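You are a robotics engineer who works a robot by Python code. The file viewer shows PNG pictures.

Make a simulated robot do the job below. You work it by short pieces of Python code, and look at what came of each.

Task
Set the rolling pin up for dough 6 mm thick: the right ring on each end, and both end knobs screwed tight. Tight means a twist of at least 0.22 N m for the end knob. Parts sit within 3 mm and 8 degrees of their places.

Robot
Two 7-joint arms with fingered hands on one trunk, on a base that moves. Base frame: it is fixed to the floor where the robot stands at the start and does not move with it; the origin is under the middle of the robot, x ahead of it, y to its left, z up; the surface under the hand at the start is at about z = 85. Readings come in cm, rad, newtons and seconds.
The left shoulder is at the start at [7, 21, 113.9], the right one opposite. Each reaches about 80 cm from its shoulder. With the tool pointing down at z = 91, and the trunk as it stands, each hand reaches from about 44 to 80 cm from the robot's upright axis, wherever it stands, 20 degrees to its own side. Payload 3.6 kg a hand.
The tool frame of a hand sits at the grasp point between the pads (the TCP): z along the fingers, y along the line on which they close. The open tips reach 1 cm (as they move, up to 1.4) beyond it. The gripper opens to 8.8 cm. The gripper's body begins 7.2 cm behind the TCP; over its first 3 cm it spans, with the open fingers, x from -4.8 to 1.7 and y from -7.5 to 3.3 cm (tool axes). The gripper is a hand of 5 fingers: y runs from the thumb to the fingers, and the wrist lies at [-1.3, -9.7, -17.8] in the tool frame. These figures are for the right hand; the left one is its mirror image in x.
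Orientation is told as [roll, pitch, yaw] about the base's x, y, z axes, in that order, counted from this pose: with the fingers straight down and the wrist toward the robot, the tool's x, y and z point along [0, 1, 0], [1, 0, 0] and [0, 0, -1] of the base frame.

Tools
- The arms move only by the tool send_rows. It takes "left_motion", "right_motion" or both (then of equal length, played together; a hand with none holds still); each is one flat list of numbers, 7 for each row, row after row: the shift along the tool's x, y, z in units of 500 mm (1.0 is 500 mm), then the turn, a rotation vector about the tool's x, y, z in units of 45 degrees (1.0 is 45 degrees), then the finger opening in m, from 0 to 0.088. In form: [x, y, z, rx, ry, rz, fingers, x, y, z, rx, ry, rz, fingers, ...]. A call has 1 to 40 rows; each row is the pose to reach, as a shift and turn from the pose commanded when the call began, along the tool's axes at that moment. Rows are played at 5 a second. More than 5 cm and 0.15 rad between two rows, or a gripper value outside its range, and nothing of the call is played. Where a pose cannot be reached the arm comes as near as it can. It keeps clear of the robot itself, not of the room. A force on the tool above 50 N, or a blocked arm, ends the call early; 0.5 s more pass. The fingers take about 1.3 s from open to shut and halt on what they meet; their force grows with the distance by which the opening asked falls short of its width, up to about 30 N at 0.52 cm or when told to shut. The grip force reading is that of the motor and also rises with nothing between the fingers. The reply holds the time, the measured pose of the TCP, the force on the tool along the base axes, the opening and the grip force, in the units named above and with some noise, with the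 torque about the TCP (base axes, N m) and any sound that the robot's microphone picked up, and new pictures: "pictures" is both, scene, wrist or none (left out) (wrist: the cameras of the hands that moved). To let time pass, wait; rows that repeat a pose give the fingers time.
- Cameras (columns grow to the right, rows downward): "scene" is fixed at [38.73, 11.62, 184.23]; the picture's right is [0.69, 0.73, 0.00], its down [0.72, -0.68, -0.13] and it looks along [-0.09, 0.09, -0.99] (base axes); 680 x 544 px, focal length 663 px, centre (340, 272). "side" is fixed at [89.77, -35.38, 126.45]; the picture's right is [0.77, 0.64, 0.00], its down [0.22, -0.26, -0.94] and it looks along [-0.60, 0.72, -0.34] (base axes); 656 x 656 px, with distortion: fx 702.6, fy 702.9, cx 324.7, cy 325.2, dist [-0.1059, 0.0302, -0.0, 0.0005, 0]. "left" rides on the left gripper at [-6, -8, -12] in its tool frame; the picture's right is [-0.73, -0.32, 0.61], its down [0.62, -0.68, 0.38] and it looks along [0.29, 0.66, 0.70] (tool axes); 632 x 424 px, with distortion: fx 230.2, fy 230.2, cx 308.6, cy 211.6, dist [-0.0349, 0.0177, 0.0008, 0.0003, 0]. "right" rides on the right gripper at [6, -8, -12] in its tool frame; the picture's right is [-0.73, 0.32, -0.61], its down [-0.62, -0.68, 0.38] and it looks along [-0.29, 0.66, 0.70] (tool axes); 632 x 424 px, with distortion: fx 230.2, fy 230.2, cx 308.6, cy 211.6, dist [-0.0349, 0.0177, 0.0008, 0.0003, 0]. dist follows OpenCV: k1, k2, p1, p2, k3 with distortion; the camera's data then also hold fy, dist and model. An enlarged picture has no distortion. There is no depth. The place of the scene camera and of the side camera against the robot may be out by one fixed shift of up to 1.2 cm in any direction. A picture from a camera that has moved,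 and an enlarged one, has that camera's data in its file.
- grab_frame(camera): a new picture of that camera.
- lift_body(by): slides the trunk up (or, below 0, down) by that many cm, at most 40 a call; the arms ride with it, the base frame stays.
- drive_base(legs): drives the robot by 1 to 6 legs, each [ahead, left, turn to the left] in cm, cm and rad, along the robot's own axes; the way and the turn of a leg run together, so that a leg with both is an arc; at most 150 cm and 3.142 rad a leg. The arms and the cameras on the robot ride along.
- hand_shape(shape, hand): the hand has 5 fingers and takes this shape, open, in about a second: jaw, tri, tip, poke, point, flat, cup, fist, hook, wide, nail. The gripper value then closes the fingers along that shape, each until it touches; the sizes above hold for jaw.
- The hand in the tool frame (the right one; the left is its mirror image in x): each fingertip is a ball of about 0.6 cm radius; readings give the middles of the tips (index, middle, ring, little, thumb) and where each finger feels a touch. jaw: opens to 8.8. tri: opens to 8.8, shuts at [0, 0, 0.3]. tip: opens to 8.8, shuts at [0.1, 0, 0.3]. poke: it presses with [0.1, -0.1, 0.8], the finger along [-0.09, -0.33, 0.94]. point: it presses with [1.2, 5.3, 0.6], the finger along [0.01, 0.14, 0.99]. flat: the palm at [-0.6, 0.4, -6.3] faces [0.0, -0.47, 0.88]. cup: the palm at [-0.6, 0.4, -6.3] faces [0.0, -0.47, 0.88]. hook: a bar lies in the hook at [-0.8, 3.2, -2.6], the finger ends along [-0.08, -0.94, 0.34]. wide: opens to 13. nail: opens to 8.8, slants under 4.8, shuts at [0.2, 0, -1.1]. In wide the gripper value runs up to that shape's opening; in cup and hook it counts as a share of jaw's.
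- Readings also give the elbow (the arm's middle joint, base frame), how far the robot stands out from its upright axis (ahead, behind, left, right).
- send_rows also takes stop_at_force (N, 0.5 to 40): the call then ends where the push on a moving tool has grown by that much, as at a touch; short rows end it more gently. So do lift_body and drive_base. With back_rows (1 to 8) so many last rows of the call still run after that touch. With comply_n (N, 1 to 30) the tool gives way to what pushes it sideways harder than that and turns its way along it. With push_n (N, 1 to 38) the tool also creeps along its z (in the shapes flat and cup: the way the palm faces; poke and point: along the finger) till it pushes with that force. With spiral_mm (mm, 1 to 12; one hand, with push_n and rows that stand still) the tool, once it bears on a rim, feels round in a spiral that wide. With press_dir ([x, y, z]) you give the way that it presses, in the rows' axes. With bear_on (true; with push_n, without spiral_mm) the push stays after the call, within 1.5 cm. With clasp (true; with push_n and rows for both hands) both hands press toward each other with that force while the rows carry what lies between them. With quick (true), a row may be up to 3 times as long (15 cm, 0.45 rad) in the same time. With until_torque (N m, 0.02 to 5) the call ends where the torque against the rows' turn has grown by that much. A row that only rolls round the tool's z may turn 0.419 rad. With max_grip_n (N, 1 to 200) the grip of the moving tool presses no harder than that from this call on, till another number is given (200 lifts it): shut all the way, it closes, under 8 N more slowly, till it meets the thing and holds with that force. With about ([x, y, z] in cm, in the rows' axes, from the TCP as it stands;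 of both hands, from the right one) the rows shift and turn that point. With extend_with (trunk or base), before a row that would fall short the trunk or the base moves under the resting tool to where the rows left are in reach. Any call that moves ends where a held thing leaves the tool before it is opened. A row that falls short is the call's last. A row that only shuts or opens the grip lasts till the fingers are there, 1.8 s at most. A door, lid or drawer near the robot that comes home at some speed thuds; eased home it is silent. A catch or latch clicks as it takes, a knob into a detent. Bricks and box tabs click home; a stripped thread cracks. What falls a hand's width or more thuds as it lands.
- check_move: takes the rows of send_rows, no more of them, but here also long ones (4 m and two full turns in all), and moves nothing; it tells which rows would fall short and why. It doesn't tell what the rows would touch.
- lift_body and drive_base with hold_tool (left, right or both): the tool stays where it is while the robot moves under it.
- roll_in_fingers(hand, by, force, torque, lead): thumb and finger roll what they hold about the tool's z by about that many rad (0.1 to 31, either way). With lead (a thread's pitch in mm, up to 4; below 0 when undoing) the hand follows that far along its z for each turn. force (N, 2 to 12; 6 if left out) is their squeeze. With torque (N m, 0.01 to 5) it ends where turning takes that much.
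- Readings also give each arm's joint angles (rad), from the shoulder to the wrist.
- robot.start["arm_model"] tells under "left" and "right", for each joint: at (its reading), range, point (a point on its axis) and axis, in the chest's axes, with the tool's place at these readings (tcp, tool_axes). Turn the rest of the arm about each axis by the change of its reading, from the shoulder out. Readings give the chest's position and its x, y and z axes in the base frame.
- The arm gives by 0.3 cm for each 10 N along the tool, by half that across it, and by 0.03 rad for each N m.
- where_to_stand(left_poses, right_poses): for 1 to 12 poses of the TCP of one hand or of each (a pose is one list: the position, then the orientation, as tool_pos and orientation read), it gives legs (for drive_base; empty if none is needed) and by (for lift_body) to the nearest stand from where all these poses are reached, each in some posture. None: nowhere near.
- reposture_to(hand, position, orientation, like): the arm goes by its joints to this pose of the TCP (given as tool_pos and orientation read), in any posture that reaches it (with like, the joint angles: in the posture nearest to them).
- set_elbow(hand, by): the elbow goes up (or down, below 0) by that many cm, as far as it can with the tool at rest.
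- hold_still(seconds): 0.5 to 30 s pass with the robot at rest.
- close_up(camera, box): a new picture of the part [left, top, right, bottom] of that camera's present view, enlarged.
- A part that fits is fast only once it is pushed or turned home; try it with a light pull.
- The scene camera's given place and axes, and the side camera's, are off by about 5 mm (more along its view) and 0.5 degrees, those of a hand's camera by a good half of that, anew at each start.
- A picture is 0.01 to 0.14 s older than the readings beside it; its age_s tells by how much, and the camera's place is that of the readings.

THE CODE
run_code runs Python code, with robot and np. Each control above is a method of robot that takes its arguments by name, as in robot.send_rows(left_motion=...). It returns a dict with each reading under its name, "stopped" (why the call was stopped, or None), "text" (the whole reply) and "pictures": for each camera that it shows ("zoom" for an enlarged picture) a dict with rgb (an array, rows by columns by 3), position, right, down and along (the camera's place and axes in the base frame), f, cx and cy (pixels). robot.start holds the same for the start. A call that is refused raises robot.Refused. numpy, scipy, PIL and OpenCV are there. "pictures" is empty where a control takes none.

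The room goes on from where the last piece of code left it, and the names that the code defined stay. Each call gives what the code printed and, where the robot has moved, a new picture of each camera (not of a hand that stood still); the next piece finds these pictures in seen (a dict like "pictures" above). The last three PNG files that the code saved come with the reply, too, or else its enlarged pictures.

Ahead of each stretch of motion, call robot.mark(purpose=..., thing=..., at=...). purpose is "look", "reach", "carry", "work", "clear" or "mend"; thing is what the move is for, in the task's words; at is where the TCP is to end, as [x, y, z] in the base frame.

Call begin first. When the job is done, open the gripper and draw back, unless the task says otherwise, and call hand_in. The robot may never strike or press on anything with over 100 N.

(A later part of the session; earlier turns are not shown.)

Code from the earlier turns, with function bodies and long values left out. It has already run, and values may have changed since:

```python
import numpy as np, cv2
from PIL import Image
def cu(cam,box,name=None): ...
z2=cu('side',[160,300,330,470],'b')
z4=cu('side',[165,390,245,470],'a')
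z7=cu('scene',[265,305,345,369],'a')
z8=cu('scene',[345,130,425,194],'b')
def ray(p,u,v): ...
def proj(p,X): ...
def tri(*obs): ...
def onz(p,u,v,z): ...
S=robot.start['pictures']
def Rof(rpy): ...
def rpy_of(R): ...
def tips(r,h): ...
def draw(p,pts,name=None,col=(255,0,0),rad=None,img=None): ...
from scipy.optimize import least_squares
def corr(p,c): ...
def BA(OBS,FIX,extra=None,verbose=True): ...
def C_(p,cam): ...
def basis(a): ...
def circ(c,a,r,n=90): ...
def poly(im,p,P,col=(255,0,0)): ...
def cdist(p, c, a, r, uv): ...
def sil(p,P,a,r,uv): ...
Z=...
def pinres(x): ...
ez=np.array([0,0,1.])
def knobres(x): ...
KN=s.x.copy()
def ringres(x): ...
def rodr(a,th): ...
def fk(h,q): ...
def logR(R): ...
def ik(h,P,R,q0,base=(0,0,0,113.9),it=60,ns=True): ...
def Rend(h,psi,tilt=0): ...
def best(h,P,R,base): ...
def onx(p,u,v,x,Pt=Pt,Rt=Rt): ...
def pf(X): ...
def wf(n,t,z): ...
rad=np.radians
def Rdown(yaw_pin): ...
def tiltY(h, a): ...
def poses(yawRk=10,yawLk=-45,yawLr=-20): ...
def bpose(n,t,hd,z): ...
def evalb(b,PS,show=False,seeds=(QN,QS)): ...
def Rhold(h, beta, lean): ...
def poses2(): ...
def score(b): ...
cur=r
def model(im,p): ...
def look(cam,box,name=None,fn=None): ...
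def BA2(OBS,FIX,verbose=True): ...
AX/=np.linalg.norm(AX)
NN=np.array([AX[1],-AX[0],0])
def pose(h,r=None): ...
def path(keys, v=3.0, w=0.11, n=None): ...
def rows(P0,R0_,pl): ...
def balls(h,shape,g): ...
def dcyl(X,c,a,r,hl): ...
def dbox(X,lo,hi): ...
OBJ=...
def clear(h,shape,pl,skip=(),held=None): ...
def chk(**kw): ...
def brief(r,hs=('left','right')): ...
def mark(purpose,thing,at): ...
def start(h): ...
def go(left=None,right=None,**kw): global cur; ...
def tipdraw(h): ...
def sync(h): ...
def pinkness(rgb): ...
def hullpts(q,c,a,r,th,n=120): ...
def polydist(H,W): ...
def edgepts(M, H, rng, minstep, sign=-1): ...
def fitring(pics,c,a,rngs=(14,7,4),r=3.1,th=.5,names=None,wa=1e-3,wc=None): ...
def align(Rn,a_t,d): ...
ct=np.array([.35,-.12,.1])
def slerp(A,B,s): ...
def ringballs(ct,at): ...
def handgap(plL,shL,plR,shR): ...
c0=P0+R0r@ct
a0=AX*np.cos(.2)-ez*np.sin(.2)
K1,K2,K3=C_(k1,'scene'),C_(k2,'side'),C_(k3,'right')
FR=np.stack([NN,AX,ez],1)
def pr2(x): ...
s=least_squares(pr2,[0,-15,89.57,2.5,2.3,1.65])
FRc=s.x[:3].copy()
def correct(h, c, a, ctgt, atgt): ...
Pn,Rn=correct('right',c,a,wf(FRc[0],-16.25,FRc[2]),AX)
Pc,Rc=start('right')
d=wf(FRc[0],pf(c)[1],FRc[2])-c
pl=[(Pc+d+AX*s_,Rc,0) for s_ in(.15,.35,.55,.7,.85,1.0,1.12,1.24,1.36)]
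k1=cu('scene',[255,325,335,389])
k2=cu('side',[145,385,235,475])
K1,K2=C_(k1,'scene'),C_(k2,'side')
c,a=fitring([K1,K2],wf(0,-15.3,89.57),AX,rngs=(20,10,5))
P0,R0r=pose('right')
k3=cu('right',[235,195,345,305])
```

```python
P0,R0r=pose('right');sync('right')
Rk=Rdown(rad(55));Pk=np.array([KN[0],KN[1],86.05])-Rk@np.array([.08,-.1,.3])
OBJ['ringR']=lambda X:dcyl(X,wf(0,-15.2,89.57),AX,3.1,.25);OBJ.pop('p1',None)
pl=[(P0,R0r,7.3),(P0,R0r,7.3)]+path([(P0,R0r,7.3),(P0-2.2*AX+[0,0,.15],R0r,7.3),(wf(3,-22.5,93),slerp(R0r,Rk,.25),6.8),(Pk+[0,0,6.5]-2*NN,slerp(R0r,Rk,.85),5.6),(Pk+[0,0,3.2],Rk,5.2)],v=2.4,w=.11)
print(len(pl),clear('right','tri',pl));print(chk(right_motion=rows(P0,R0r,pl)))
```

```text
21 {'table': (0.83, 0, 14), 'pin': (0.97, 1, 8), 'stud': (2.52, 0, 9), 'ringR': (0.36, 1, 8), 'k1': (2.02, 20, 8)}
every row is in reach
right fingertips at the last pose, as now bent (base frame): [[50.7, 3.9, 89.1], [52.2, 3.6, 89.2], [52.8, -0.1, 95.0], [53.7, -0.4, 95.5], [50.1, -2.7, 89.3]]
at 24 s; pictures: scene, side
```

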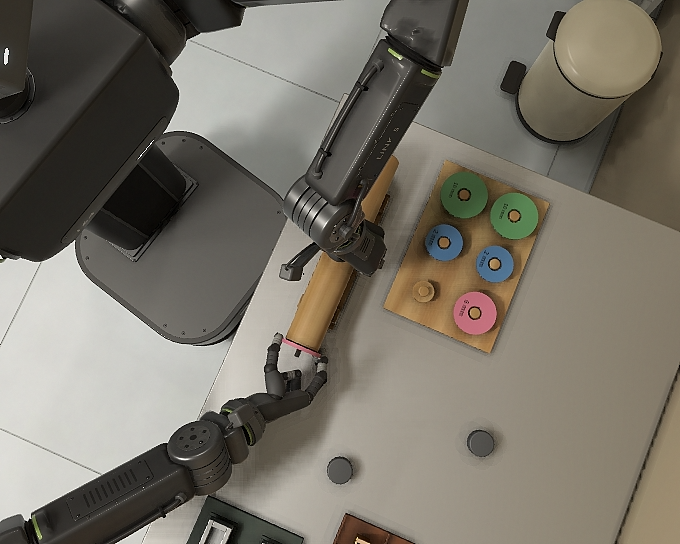

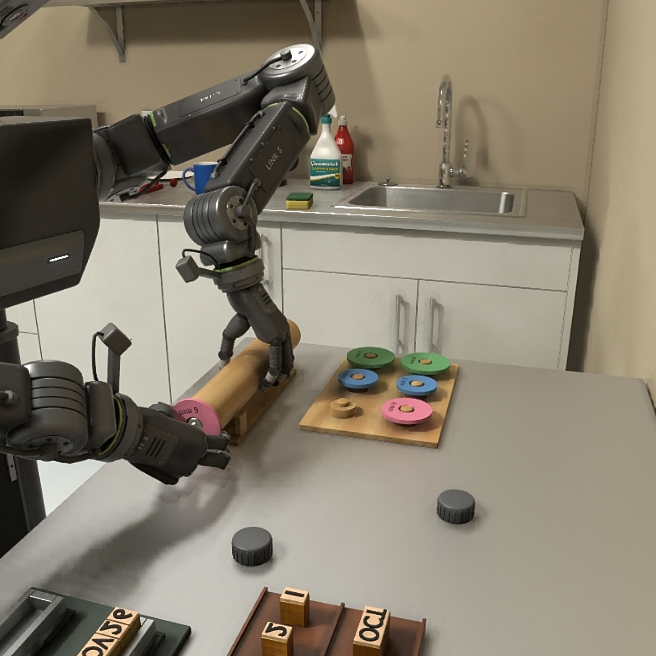

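```python
pl=[(P0,R0r,7.5),(P0,R0r,7.5)]+path([(P0,R0r,7.5),(P0-2.2*AX+[0,0,.15],R0r,7.5),(wf(3,-22.5,93),slerp(R0r,Rk,.25),7.5),(Pk+[0,0,7]-2*NN,slerp(R0r,Rk,.85),7.5),(Pk+[0,0,4],Rk,7.5)],v=2.4,w=.11)
print(clear('right','tri',pl))
mark('clear','6 mm ring',pl[4][0])
go(right=pl[:2])
mark('reach','end knob',Pk)
go(right=pl[2:])
cur=robot.hand_shape(shape='tip',hand='right');brief(cur)
k1=cu('scene',[255,325,335,389],'a');k2=look('side',[160,385,240,465],'b');k3=look('right',[200,170,380,370],'c',tipdraw('right'))
```

```text
{'table': (0.79, 1, 14), 'pin': (1.07, 1, 8), 'stud': (2.53, 1, 18), 'ringR': (0.46, 1, 8)}
right err [0.007 0.041 0.   ] [ 0.002 -0.002 -0.001]
t 26.2 stopped None
right pf [  0.023 -15.257  89.25 ] rpy [1.19, 0.489, 0.446] F(n,t,z) [ 0.682 -0.187  0.   ] T [0.035 0.006 0.   ] open 7.41 grip 0.0 
  q [1.438, 0.932, -1.909, 2.005, 2.004, -0.293, 0.972] elbow [-24.687 -51.674 110.03 ] 
  tips [[0.65, 4.38, 0.4], [-0.7, 4.32, 0.39], [-2.07, -0.58, -4.7], [-3.07, -0.71, -5.37], [0.03, -4.46, 0.2]]
['left_touch: [[-0.39, 2.34, 0.32], [0.99, 2.29, 0.3], [2.31, 2.27, 0.01], [3.63, 2.15, -0.89], [0.16, -2.51, 0.28]]', "right joints allow a turn about the tool's z of: [1.92, -1.92]"] [-7.65, 4.21, 113.52]
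right err [-0.158  0.072 -0.13 ] [ 0.    -0.003 -0.   ]
t 30.5 stopped None
right pf [ 11.943 -28.771  90.22 ] rpy [-0.002, -0.002, 1.37] F(n,t,z) [-0.351  0.698  0.   ] T [0.013 0.005 0.   ] open 7.41 grip 0.0 
  q [1.47, 0.752, -1.581, 1.487, 1.85, -0.918, -0.599] elbow [-20.091 -48.352 111.08 ] 
  tips [[0.65, 4.38, 0.4], [-0.7, 4.32, 0.39], [-2.09, -0.51, -4.65], [-2.98, -0.7, -5.23], [0.03, -4.46, 0.2]]
['left_touch: [[-0.45, 2.34, 0.4], [1.06, 2.34, 0.28], [2.31, 2.27, -0.02], [3.63, 2.05, -0.93], [0.1, -2.61, 0.24]]', "right joints allow a turn about the tool's z of: [2.793, -0.698]"] [-7.58, 4.14, 113.29]
t 31.5 stopped None
left pf [ 0.306 -1.041 89.53 ] rpy [0.003, 0.347, 0.405] F(n,t,z) [1.372 1.148 0.5  ] T [-0.022 -0.001 -0.16 ] open 3.68 grip 24.5 
  q [-1.061, 2.55, 0.88, 2.279, 1.333, -1.098, 1.916] elbow [ -1.383  25.395 124.82 ] 
  tips [[-0.6, 2.64, 0.35], [1.02, 2.73, 0.32], [2.34, 2.72, 0.0], [3.6, 2.41, -0.97], [0.05, -3.04, 0.31]]
right pf [ 11.947 -28.762  90.23 ] rpy [-0.002, -0.004, 1.37] F(n,t,z) [ 0.136  0.813 -0.6  ] T [ 0.008  0.018 -0.03 ] open 8.29 grip 0.1 
  q [1.47, 0.754, -1.581, 1.489, 1.85, -0.918, -0.599] elbow [-19.764 -48.777 110.84 ] 
  tips [[0.02, 4.88, 0.21], [-0.74, -0.29, -3.89], [-2.09, -0.51, -4.65], [-2.98, -0.7, -5.23], [-0.07, -5.11, 0.15]]
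['left_touch: [[-0.43, 2.28, 0.29], [1.02, 2.31, 0.16], [2.29, 2.29, -0.02], [3.64, 2.08, -0.89], [0.0, -2.54, 0.34]]'] [-7.59, 4.14, 113.29]
at 31 s; pictures: scene, right, side, a.png, b.png, c.png
```

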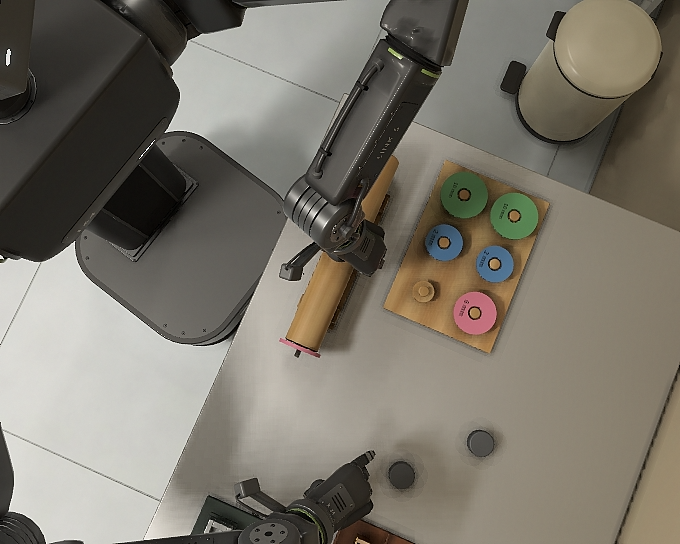

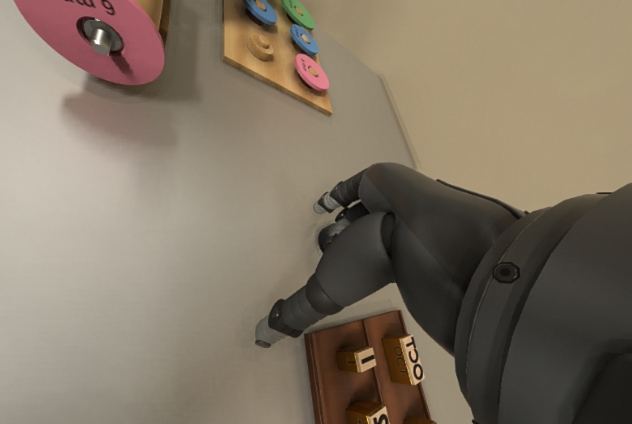

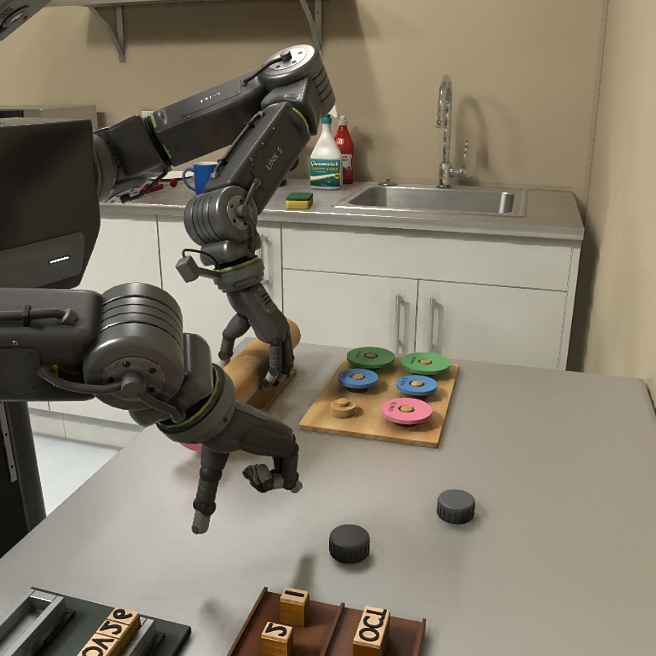

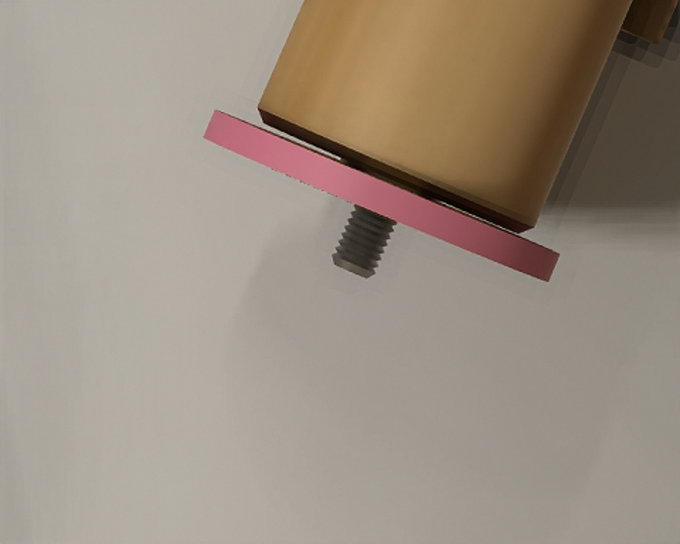

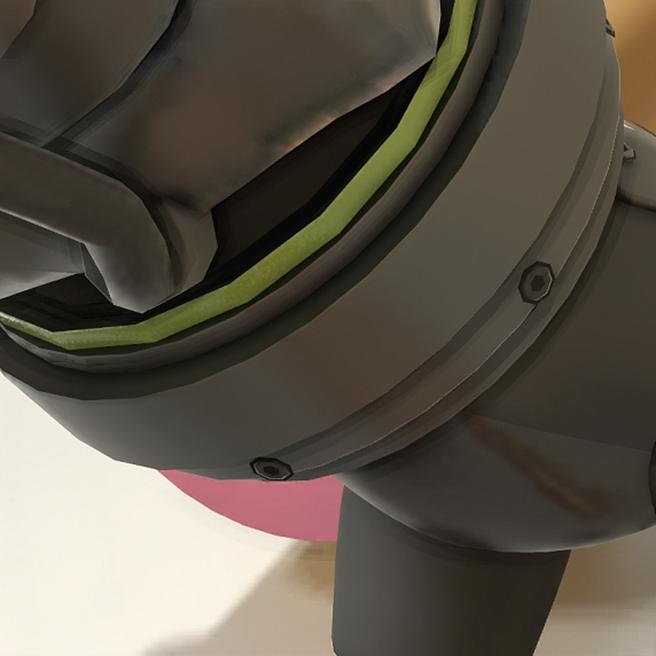

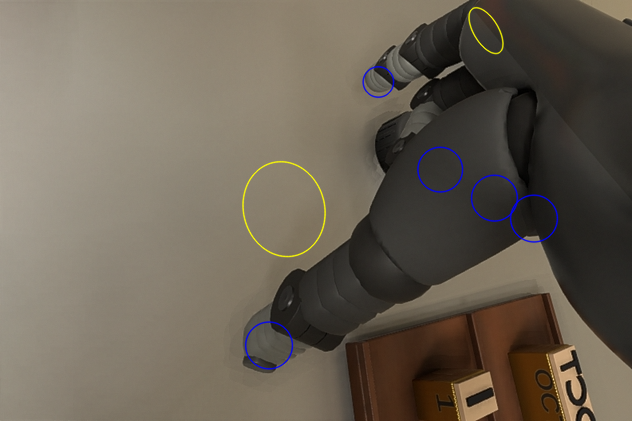

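```python
print(cur['text'])
m1=cu('scene',[375,425,505,505],'a');m2=cu('side',[312,507,387,582],'b')
dd=np.abs(seen['side']['rgb'].astype(int)-S['side']['rgb']).sum(2);Image.fromarray(np.clip(dd*2,0,255).astype(np.uint8)).save('c.png')
```

```text
time_s: 31.5
left_tool_pos: [28.94, 21.59, 89.53]
left_orientation: [0.003, 0.347, 0.405]
left_contact_force: [0.8, 1.6, 0.5]
left_wrist_torque: [-0.02, -0.01, -0.16]
left_opening: 3.68
left_grip_force: 24.5
left_shape: jaw
left_fingertips: [[-0.6, 2.64, 0.35], [1.02, 2.73, 0.32], [2.34, 2.72, 0.0], [3.6, 2.41, -0.97], [0.05, -3.04, 0.31]]
left_touch: [[-0.43, 2.28, 0.29], [1.02, 2.31, 0.16], [2.29, 2.29, -0.02], [3.64, 2.08, -0.89], [0.0, -2.54, 0.34]]
left_joint angles: [-1.061, 2.55, 0.88, 2.279, 1.333, -1.098, 1.916]
left_elbow: [16.85, 45.16, 124.82]
right_tool_pos: [50.67, 0.81, 90.23]
right_orientation: [-0.002, -0.004, 1.37]
right_contact_force: [-0.2, 0.8, -0.6]
right_wrist_torque: [0.0, 0.02, -0.03]
right_opening: 8.29
right_grip_force: 0.1
right_shape: tip
right_fingertips: [[0.02, 4.88, 0.21], [-0.74, -0.29, -3.89], [-2.09, -0.51, -4.65], [-2.98, -0.7, -5.23], [-0.07, -5.11, 0.15]]
right_joint angles: [1.47, 0.754, -1.581, 1.489, 1.85, -0.918, -0.599]
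right_elbow: [29.57, -30.19, 110.84]
trunk travel left (down, up): [-67.2, 26.8]
robot x, y, heading: [-7.51, 4.17, 0.17]
stands out: [62.9, 26.7, 43.7, 46.5]
chest position: [-7.59, 4.14, 113.29]
chest axes: [[0.9864, 0.1646, -0.0033], [-0.1646, 0.9864, -0.0001], [0.0033, 0.0007, 1.0]]
at 31 s; pictures: a.png, b.png, c.png
```

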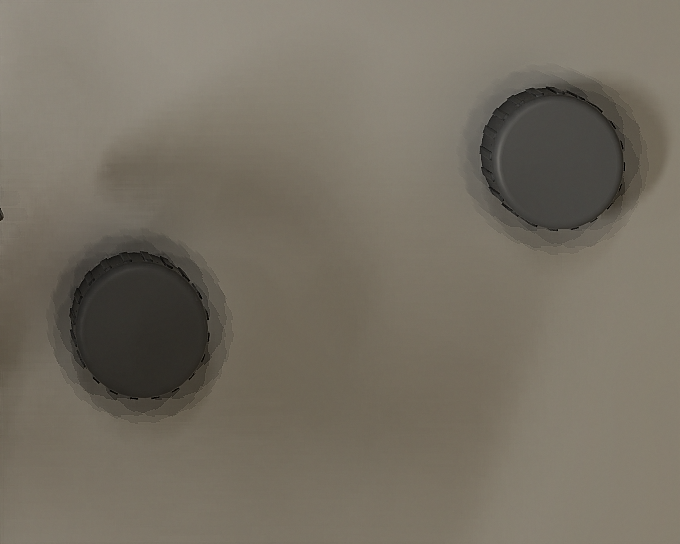

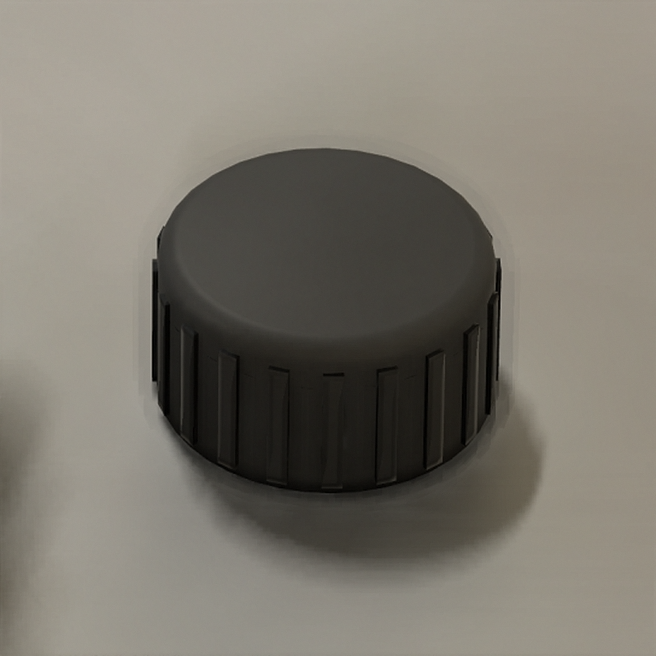

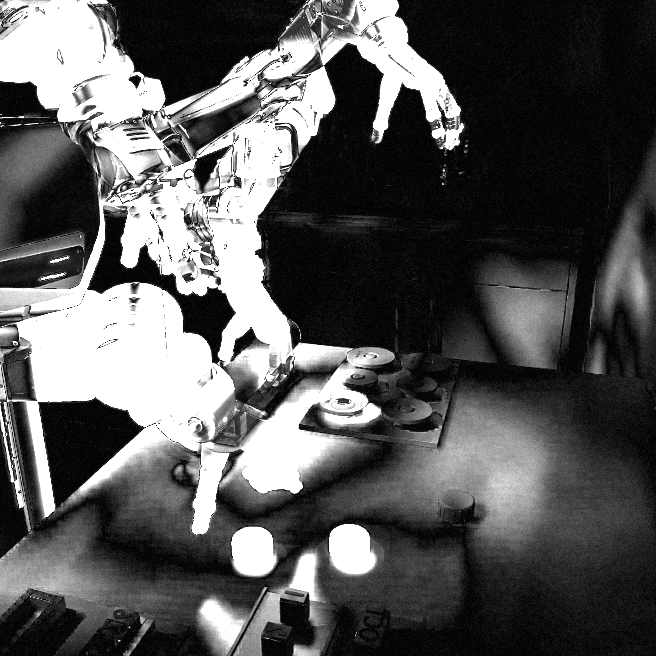

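```python
M1,M2=C_(m1,'scene'),C_(m2,'side')
K1n,e=tri((M1,142,331),(M2,326,242));print(K1n,pf(K1n),e,onz(M1,561,162,86.86))
OBJ['k1']=lambda X:dcyl(X,np.r_[K1n[:2],86],ez,1.85,.9)
Pk=np.array([K1n[0],K1n[1],86.05])-Rk@np.array([.0,-.12,.3])
Pc,Rc=start('right');off=pose('right')[0]-Pc;print(off)
pl=path([(Pc,Rc,8.8),(Pk-off+[0,0,3.3]-2*NN,Rk,5.6),(Pk-off+[0,0,2.0],Rk,5.0)],v=2)
print(len(pl),clear('right','tip',pl+[(Pk,Rk,5.0)]))
mark('reach','end knob',Pk)
go(right=pl)
def kn(im,q): poly(im,q,circ([*K1n[:2],86.75],ez,1.77),(255,255,0));draw(q,tips(cur,'right')[[0,4]],rad=.6,img=im,col=(0,0,255))
k2=look('side',[290,470,400,580],'b',kn);k3=look('right',[230,190,350,320],'c',kn)
```

```text
[57.239  6.649 86.874] [ 20.299 -26.027  86.874] [0.006, 0.006] [61.853 18.024 86.86 ]
[-0.173  0.013 -0.12 ]
7 {'k1': (0.48, 7, 8), 'table': (0.3, 7, 5)}
right err [-0.209  0.186  0.04 ] [ 0.002 -0.004 -0.   ]
t 34.1 stopped None
right pf [ 20.313 -25.824  88.51 ] rpy [-0.002, -0.004, 1.37] F(n,t,z) [0.447 0.024 0.2  ] T [ 0.031 -0.003  0.03 ] open 4.95 grip 0.0 
  q [1.422, 0.412, -1.531, 0.967, 1.922, -0.981, -0.806] elbow [-13.099 -40.422 109.62 ] 
  tips [[-0.04, 3.14, 0.3], [-0.73, -0.31, -4.01], [-2.09, -0.51, -4.65], [-2.98, -0.7, -5.23], [0.03, -3.22, 0.22]]
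['left_touch: [[-0.51, 2.24, 0.26], [1.03, 2.34, 0.24], [2.28, 2.31, -0.08], [3.64, 2.07, -0.92], [0.02, -2.62, 0.31]]', "right joints allow a turn about the tool's z of: [2.443, -0.349]"] [-7.62, 4.2, 113.79]
at 34 s; pictures: scene, right, side, b.png, c.png
```

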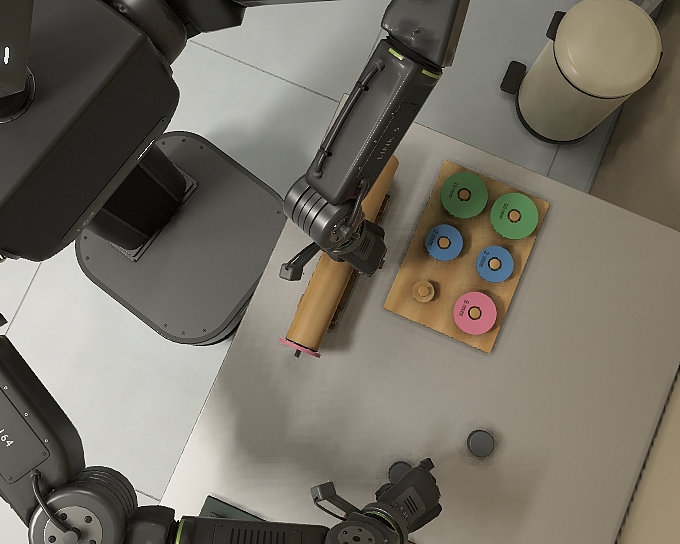

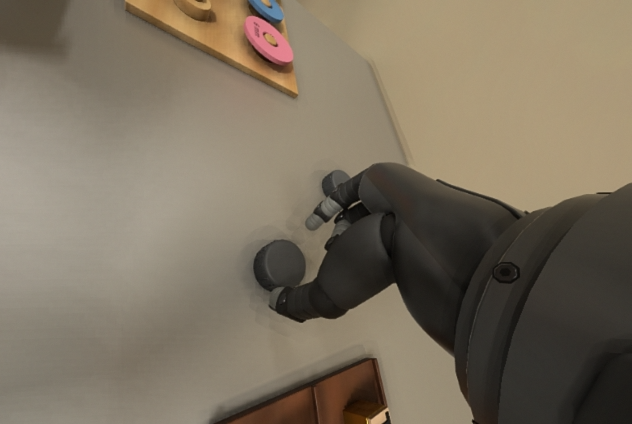

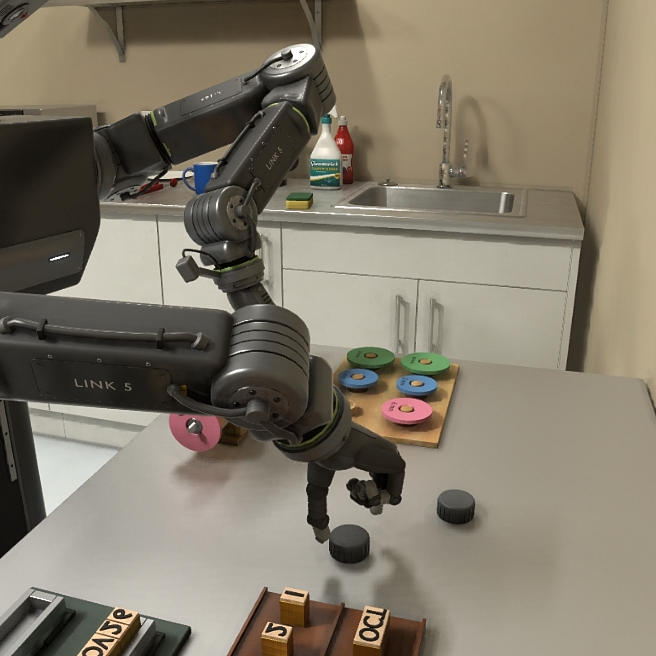

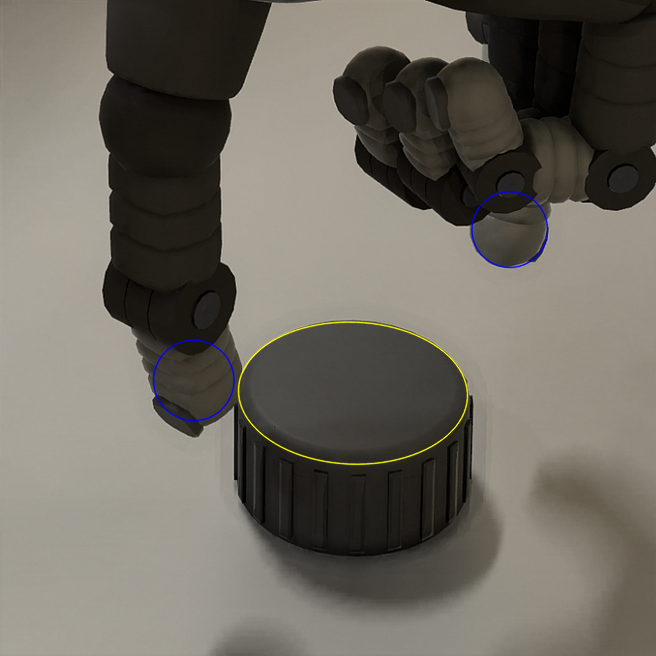

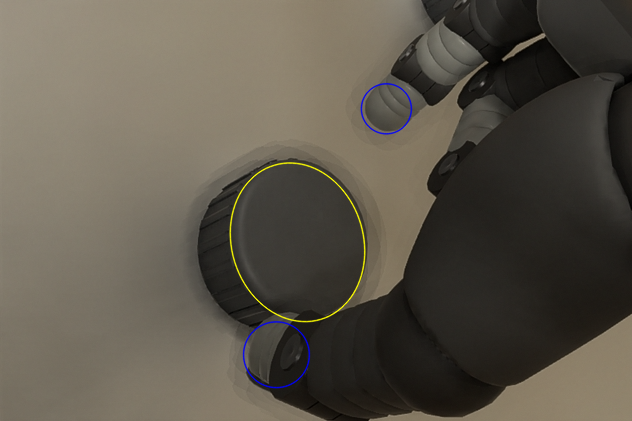

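```python
Pc,Rc=start('right');P0,R0r=pose('right')
Pk=np.array([K1n[0],K1n[1],86.05])-Rk@np.array([.0,-.08,.27]);off=P0-Pc;off[2]=-.03
pl=path([(Pc,Rc,5.0),(Pk-off,Rk,5.0)],v=.7)+[(Pk-off,Rk,0)]
mark('reach','end knob',Pk)
go(right=pl,max_grip_n=12)
k2=look('side',[290,470,400,580],'b',kn);k3=look('right',[240,200,350,310],'c',kn)
```

```text
right err [-0.066 -0.026 -0.04 ] [ 0.002 -0.004 -0.   ]
t 37.5 stopped None
right pf [ 20.488 -26.173  86.31 ] rpy [-0.002, -0.004, 1.37] F(n,t,z) [-0.331 -0.51   0.3  ] T [ 0.005 -0.013  0.01 ] open 2.9 grip 11.6 
  q [1.381, 0.394, -1.52, 0.923, 1.918, -0.965, -0.85] elbow [-12.864 -40.055 108.29 ] 
  tips [[0.0, 2.0, 0.3], [-0.68, -0.27, -4.59], [-2.08, -0.61, -5.16], [-2.95, -0.62, -5.59], [-0.01, -2.15, 0.19]]
['left_touch: [[-0.5, 2.28, 0.44], [0.93, 2.25, 0.42], [2.36, 2.33, 0.04], [3.57, 2.11, -0.92], [0.02, -2.62, 0.39]]', 'right_touch: [[-0.03, 1.67, 0.3], -, -, -, [-0.05, -1.73, 0.24]]', "right joints allow a turn about the tool's z of: [2.443, -0.349]"] [-7.63, 4.2, 113.79]
at 38 s; pictures: scene, right, side, b.png, c.png
```

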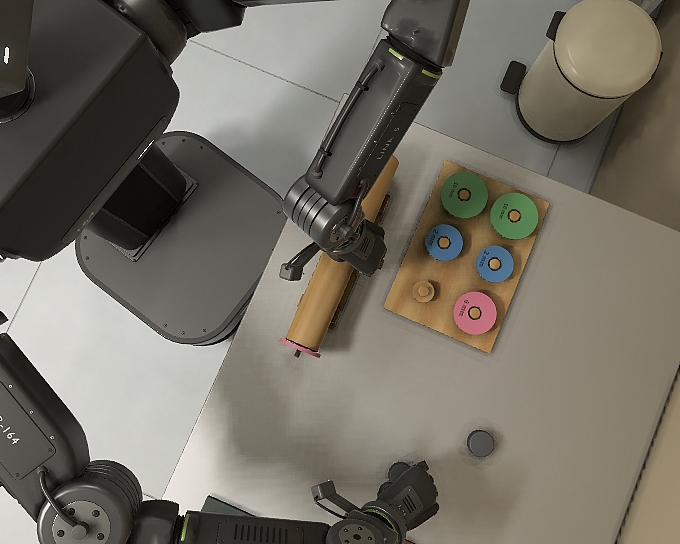

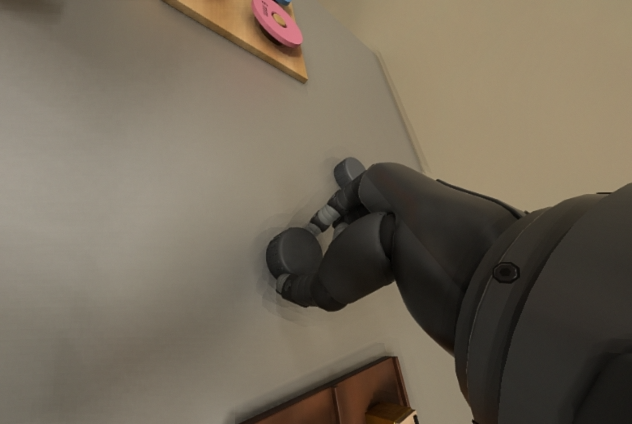

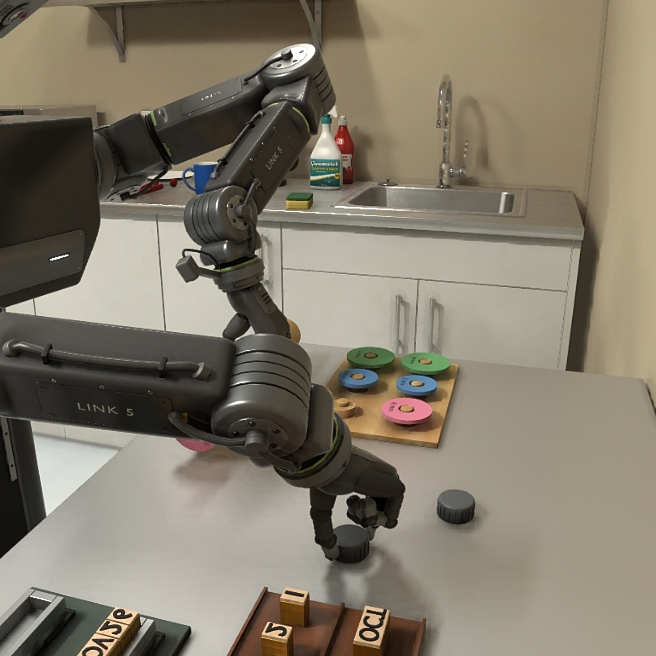

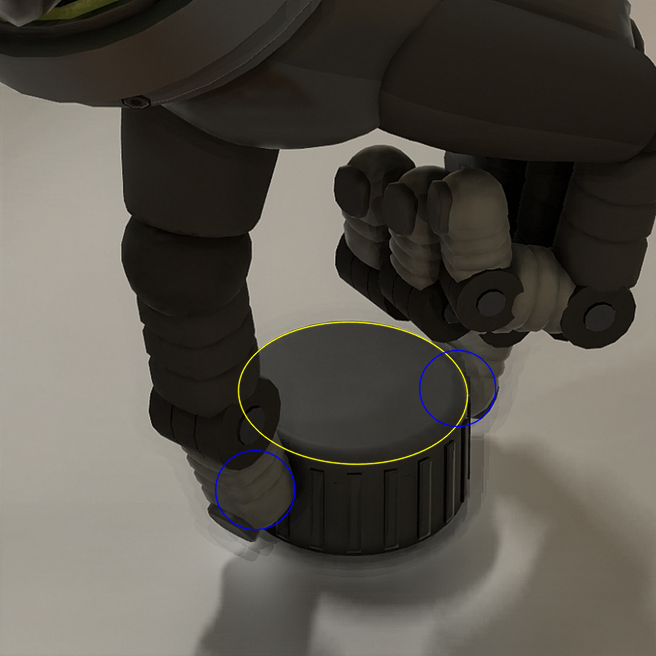

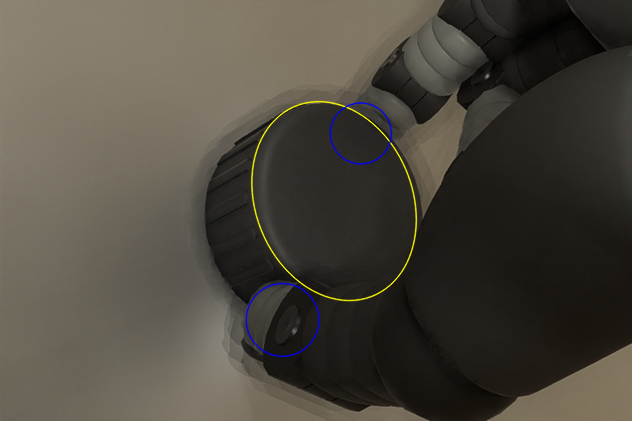

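```python
Pc,Rc=start('right');P0,R0r=pose('right');off=P0-Pc
kt=np.array([.25,-.03,1.26])   # centre of the knob's open face, tool frame
Rs=Rend('right',rad(12));Ps=wf(0,-17.6,89.6)-Rs@kt
pl=path([(Pc,Rc,0),(Pc+[0,0,3]-.5*NN,Rc,0),(wf(10,-24,93),slerp(Rc,Rs,.45),0),(Ps-1.8*AX+1*NN+[0,0,1],slerp(Rc,Rs,.95),0),(Ps-off+[0,0,.1],Rs,0)],v=2.4,w=.1)
def knobballs(kt): return np.array([np.r_[p,.3] for z in(kt[2]-.3,kt[2]-1.5) for p in circ([kt[0],kt[1],z],ez,1.55,10)])
print(len(pl),clear('right','tip',[(P,R,3.6) for P,R,g in pl[2:]],skip=('k1',),held=knobballs(kt)))
for ps in(20,12,0,-20,-40,-55): print(ps,clear('right','tip',[(wf(0,-17,89.57),Rend('right',rad(ps)),4.2)],skip=('k1',)))
print(chk(right_motion=rows(Pc,Rc,pl+[(wf(0,-17,89.57),Rend('right',rad(ps)),0) for ps in(0,-20,-40,-55)])))
```

```text
30 {'table': (0.68, 27, 3), 'stud': (1.26, 27, 23), 'ringR': (2.12, 27, 18), 'pin': (2.57, 27, 18)}
20 {'table': (0.58, 0, 2), 'pin': (1.01, 0, 5), 'stud': (1.65, 0, 8), 'ringR': (0.53, 0, 5)}
12 {'table': (0.59, 0, 3), 'pin': (1.01, 0, 5), 'stud': (1.65, 0, 8), 'ringR': (0.53, 0, 5)}
0 {'table': (0.61, 0, 7), 'pin': (1.01, 0, 5), 'stud': (1.65, 0, 8), 'ringR': (0.53, 0, 5)}
-20 {'table': (0.48, 0, 7), 'pin': (1.01, 0, 5), 'stud': (1.65, 0, 8), 'ringR': (0.53, 0, 5)}
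-40 {'table': (0.74, 0, 7), 'pin': (1.01, 0, 5), 'stud': (1.65, 0, 8), 'ringR': (0.53, 0, 5)}
-55 {'table': (1.18, 0, 7), 'pin': (1.01, 0, 5), 'stud': (1.65, 0, 8), 'ringR': (0.53, 0, 5)}
right hand would fall short: row 33, 34 (row 33: joint 6, 7 at its end (1 is at the shoulder); short by 0.1 cm and 0.803 rad; another posture of the arm reaches the last pose; with extend_with the robot looks for a place from which the rows are in reach)
right fingertips at the last pose, as now bent (base frame): [[33.3, 6.4, 88.4], [36.7, 2.5, 90.3], [36.4, 1.8, 91.6], [36.1, 1.2, 92.3], [36.5, 7.7, 90.8]]
at 38 s; pictures: scene, side
```

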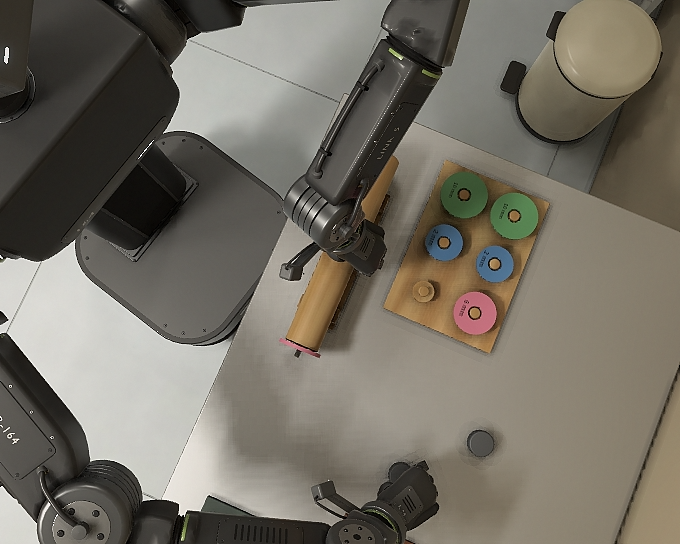

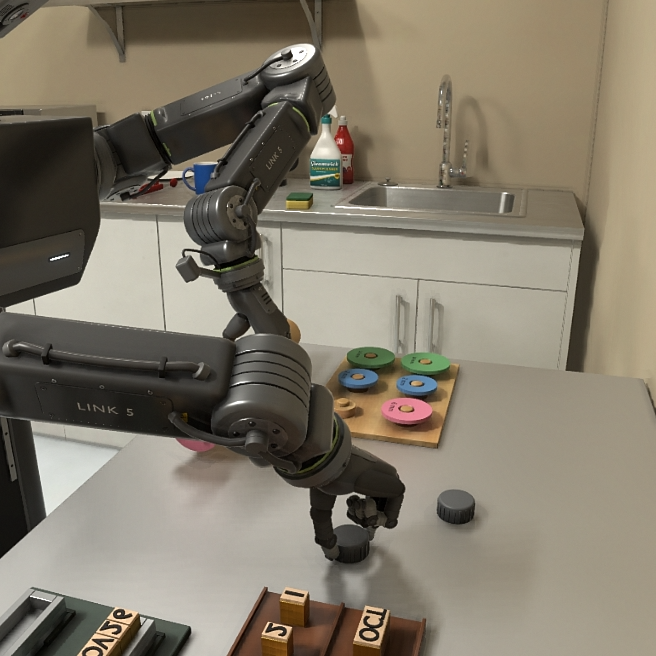

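```python
BASE=(-7.62,4.2,0.1653,113.79)
def simq(h,pl,q):
    out=[]
    for P,R,g in pl:
        q,e,m,el=ik(h,P,R,q,BASE,it=8,ns=False);out.append(np.r_[q,e])
    return np.array(out)
def mk(mid,n_mid=10,z_mid=93):
    return path([(Pc,Rc,0),(Pc+[0,0,3]-.5*NN,Rc,0),(wf(n_mid,-24,z_mid),mid,0),(Ps-1.8*AX+1*NN+[0,0,1],slerp(mid,Rs,.9),0),(Ps-off+[0,0,.1],Rs,0)],v=2.4,w=.1)
tail=[(wf(0,-17,89.57),Rend('right',rad(ps)),0) for ps in(0,-10,-20,-30,-40,-50)]
for nm,mid in(('mid',slerp(Rc,Rs,.45)),('psi0',Rend('right',rad(0),rad(50))),('psi-15',Rend('right',rad(-15),rad(50))),('yaw90',Rdown(rad(100))@rodr(np.array([1.,0,0]),rad(-30)))):
    p_=mk(mid);Q=simq('right',p_,np.array(cur['right_joint angles']))
    print(nm,len(p_),Q[::5,4:7].round(2).tolist(),Q[-1]);print(chk(right_motion=rows(Pc,Rc,p_[:34]+tail)).split('\n')[0])
```

```text
mid 30 [[1.92, -0.98, -0.85], [1.95, -1.06, -0.39], [2.05, -1.12, 0.05], [2.15, -1.1, 0.48], [2.25, -1.01, 0.88], [2.33, -0.85, 1.27]] [ 1.4    0.967 -1.842  1.873  2.344 -0.667  1.537  0.   ]
right hand would fall short: row 35, 36 (row 35: joint 6, 7 at its end (1 is at the shoulder); short by 0.1 cm and 0.803 rad; another posture of the arm reaches the last pose; with extend_with the robot looks for a place from which the rows are in reach)
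psi0 39 [[1.92, -0.98, -0.85], [1.73, -0.86, -0.15], [1.49, -0.89, 0.61], [1.42, -1.07, 1.2], [1.49, -1.26, 1.65], [1.64, -1.39, 2.05], [1.8, -1.24, 2.23], [2.03, -0.9, 1.86]] [ 1.187  0.983 -1.57   1.872  2.165 -0.766  1.658  0.   ]
right hand would fall short: row 39, 40 (row 39: joint 6, 7 at its end (1 is at the shoulder); short by 0.1 cm and 0.803 rad; another posture of the arm reaches the last pose; with extend_with the robot looks for a place from which the rows are in reach)
psi-15 42 [[1.92, -0.98, -0.84], [1.72, -0.88, -0.14], [1.52, -0.95, 0.59], [1.48, -1.14, 1.14], [1.57, -1.34, 1.56], [1.82, -1.41, 1.93], [2.06, -1.37, 2.32], [2.07, -0.98, 2.13], [2.28, -0.71, 1.61]] [ 1.356  0.973 -1.786  1.873  2.303 -0.687  1.566  0.   ]
right hand would fall short: row 39, 40 (row 39: joint 6, 7 at its end (1 is at the shoulder); short by 0.1 cm and 0.803 rad; another posture of the arm reaches the last pose; with extend_with the robot looks for a place from which the rows are in reach)
yaw90 44 [[1.92, -0.98, -0.85], [2.12, -1.14, -1.14], [2.42, -1.41, -1.6], [2.79, -1.41, -1.39], [2.86, -1.24, -0.97], [2.86, -1.06, -0.51], [2.86, -0.89, -0.05], [2.86, -0.73, 0.43], [2.86, -0.59, 0.92]] [ 1.756  0.842 -2.323  1.873  2.862 -0.53   1.133  0.005]
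right hand would fall short: row 12, 13, 14, 39, 40 (row 12: joint 5, 6 at its end (1 is at the shoulder); short by 0.6 cm and 0.052 rad; another posture of the arm reaches the last pose; with extend_with the robot looks for a place from which the rows are in reach)
at 38 s; pictures: scene, side
```

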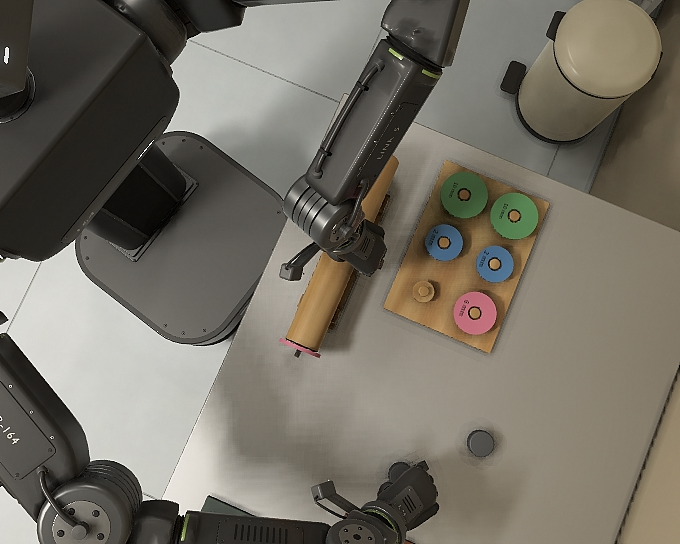

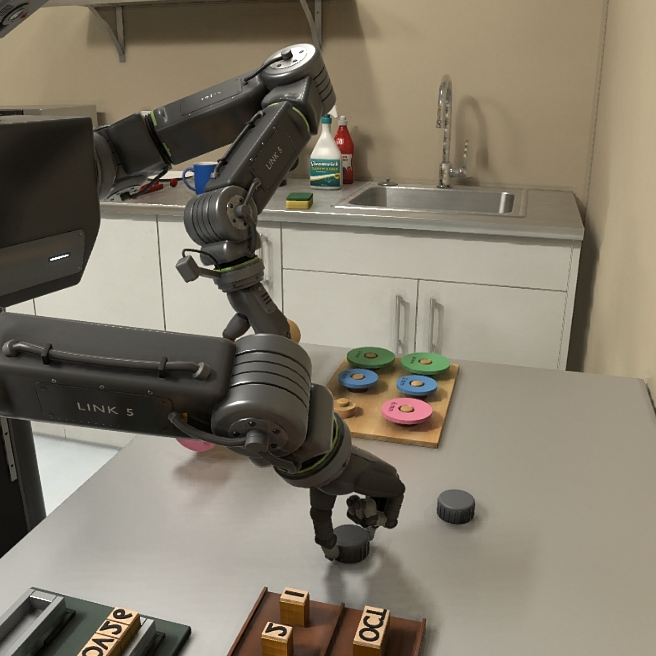

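```python
Rs=Rend('right',rad(16));Ps=wf(0,-17.6,89.6)-Rs@kt
pl=path([(Pc,Rc,0),(Pc+[0,0,3]-.5*NN,Rc,0),(wf(10,-24,93),slerp(Rc,Rs,.45),0),(Ps-1.5*AX+1*NN+[0,0,1.2],slerp(Rc,Rs,.93),0),(Ps-off+[0,0,.2],Rs,0)],v=2.6,w=.11)
print(len(pl),clear('right','tip',[(P,R,3.6) for P,R,g in pl[2:]],skip=('k1',),held=knobballs(kt)))
mark('carry','end knob',Ps)
go(right=pl)
k1=cu('scene',[260,325,330,381],'a');k2=cu('side',[150,390,230,470],'b');k3=cu('right',[235,195,345,305],'c')
```

```text
27 {'table': (0.76, 24, 3), 'stud': (1.2, 24, 23), 'pin': (2.57, 24, 17), 'ringR': (2.12, 24, 18)}
right err [-0.089 -0.097  0.088] [ 0.001 -0.005 -0.001]
t 43.4 stopped None
right pf [ -0.255 -18.931  89.83 ] rpy [1.575, 1.287, 0.413] F(n,t,z) [ 0.144 -0.171 -0.6  ] T [-0.031  0.003  0.01 ] open 2.8 grip 12.4 
  q [1.403, 0.997, -1.843, 1.911, 2.332, -0.618, 1.485] elbow [-26.668 -52.493 109.62 ] 
  tips [[0.0, 2.0, 0.3], [-0.68, -0.23, -4.91], [-2.08, -0.31, -5.48], [-3.11, -0.43, -5.87], [-0.01, -2.15, 0.19]]
['left_touch: [[-0.41, 2.31, 0.43], [0.92, 2.29, 0.39], [2.31, 2.36, -0.03], [3.61, 2.08, -0.91], [0.07, -2.65, 0.26]]', 'right_touch: [[-0.06, 1.78, 0.31], -, -, -, [-0.04, -1.78, 0.18]]', "right joints allow a turn about the tool's z of: [1.047, -2.443]"] [-7.54, 4.22, 113.48]
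at 43 s; pictures: scene, right, side, a.png, b.png, c.png
```

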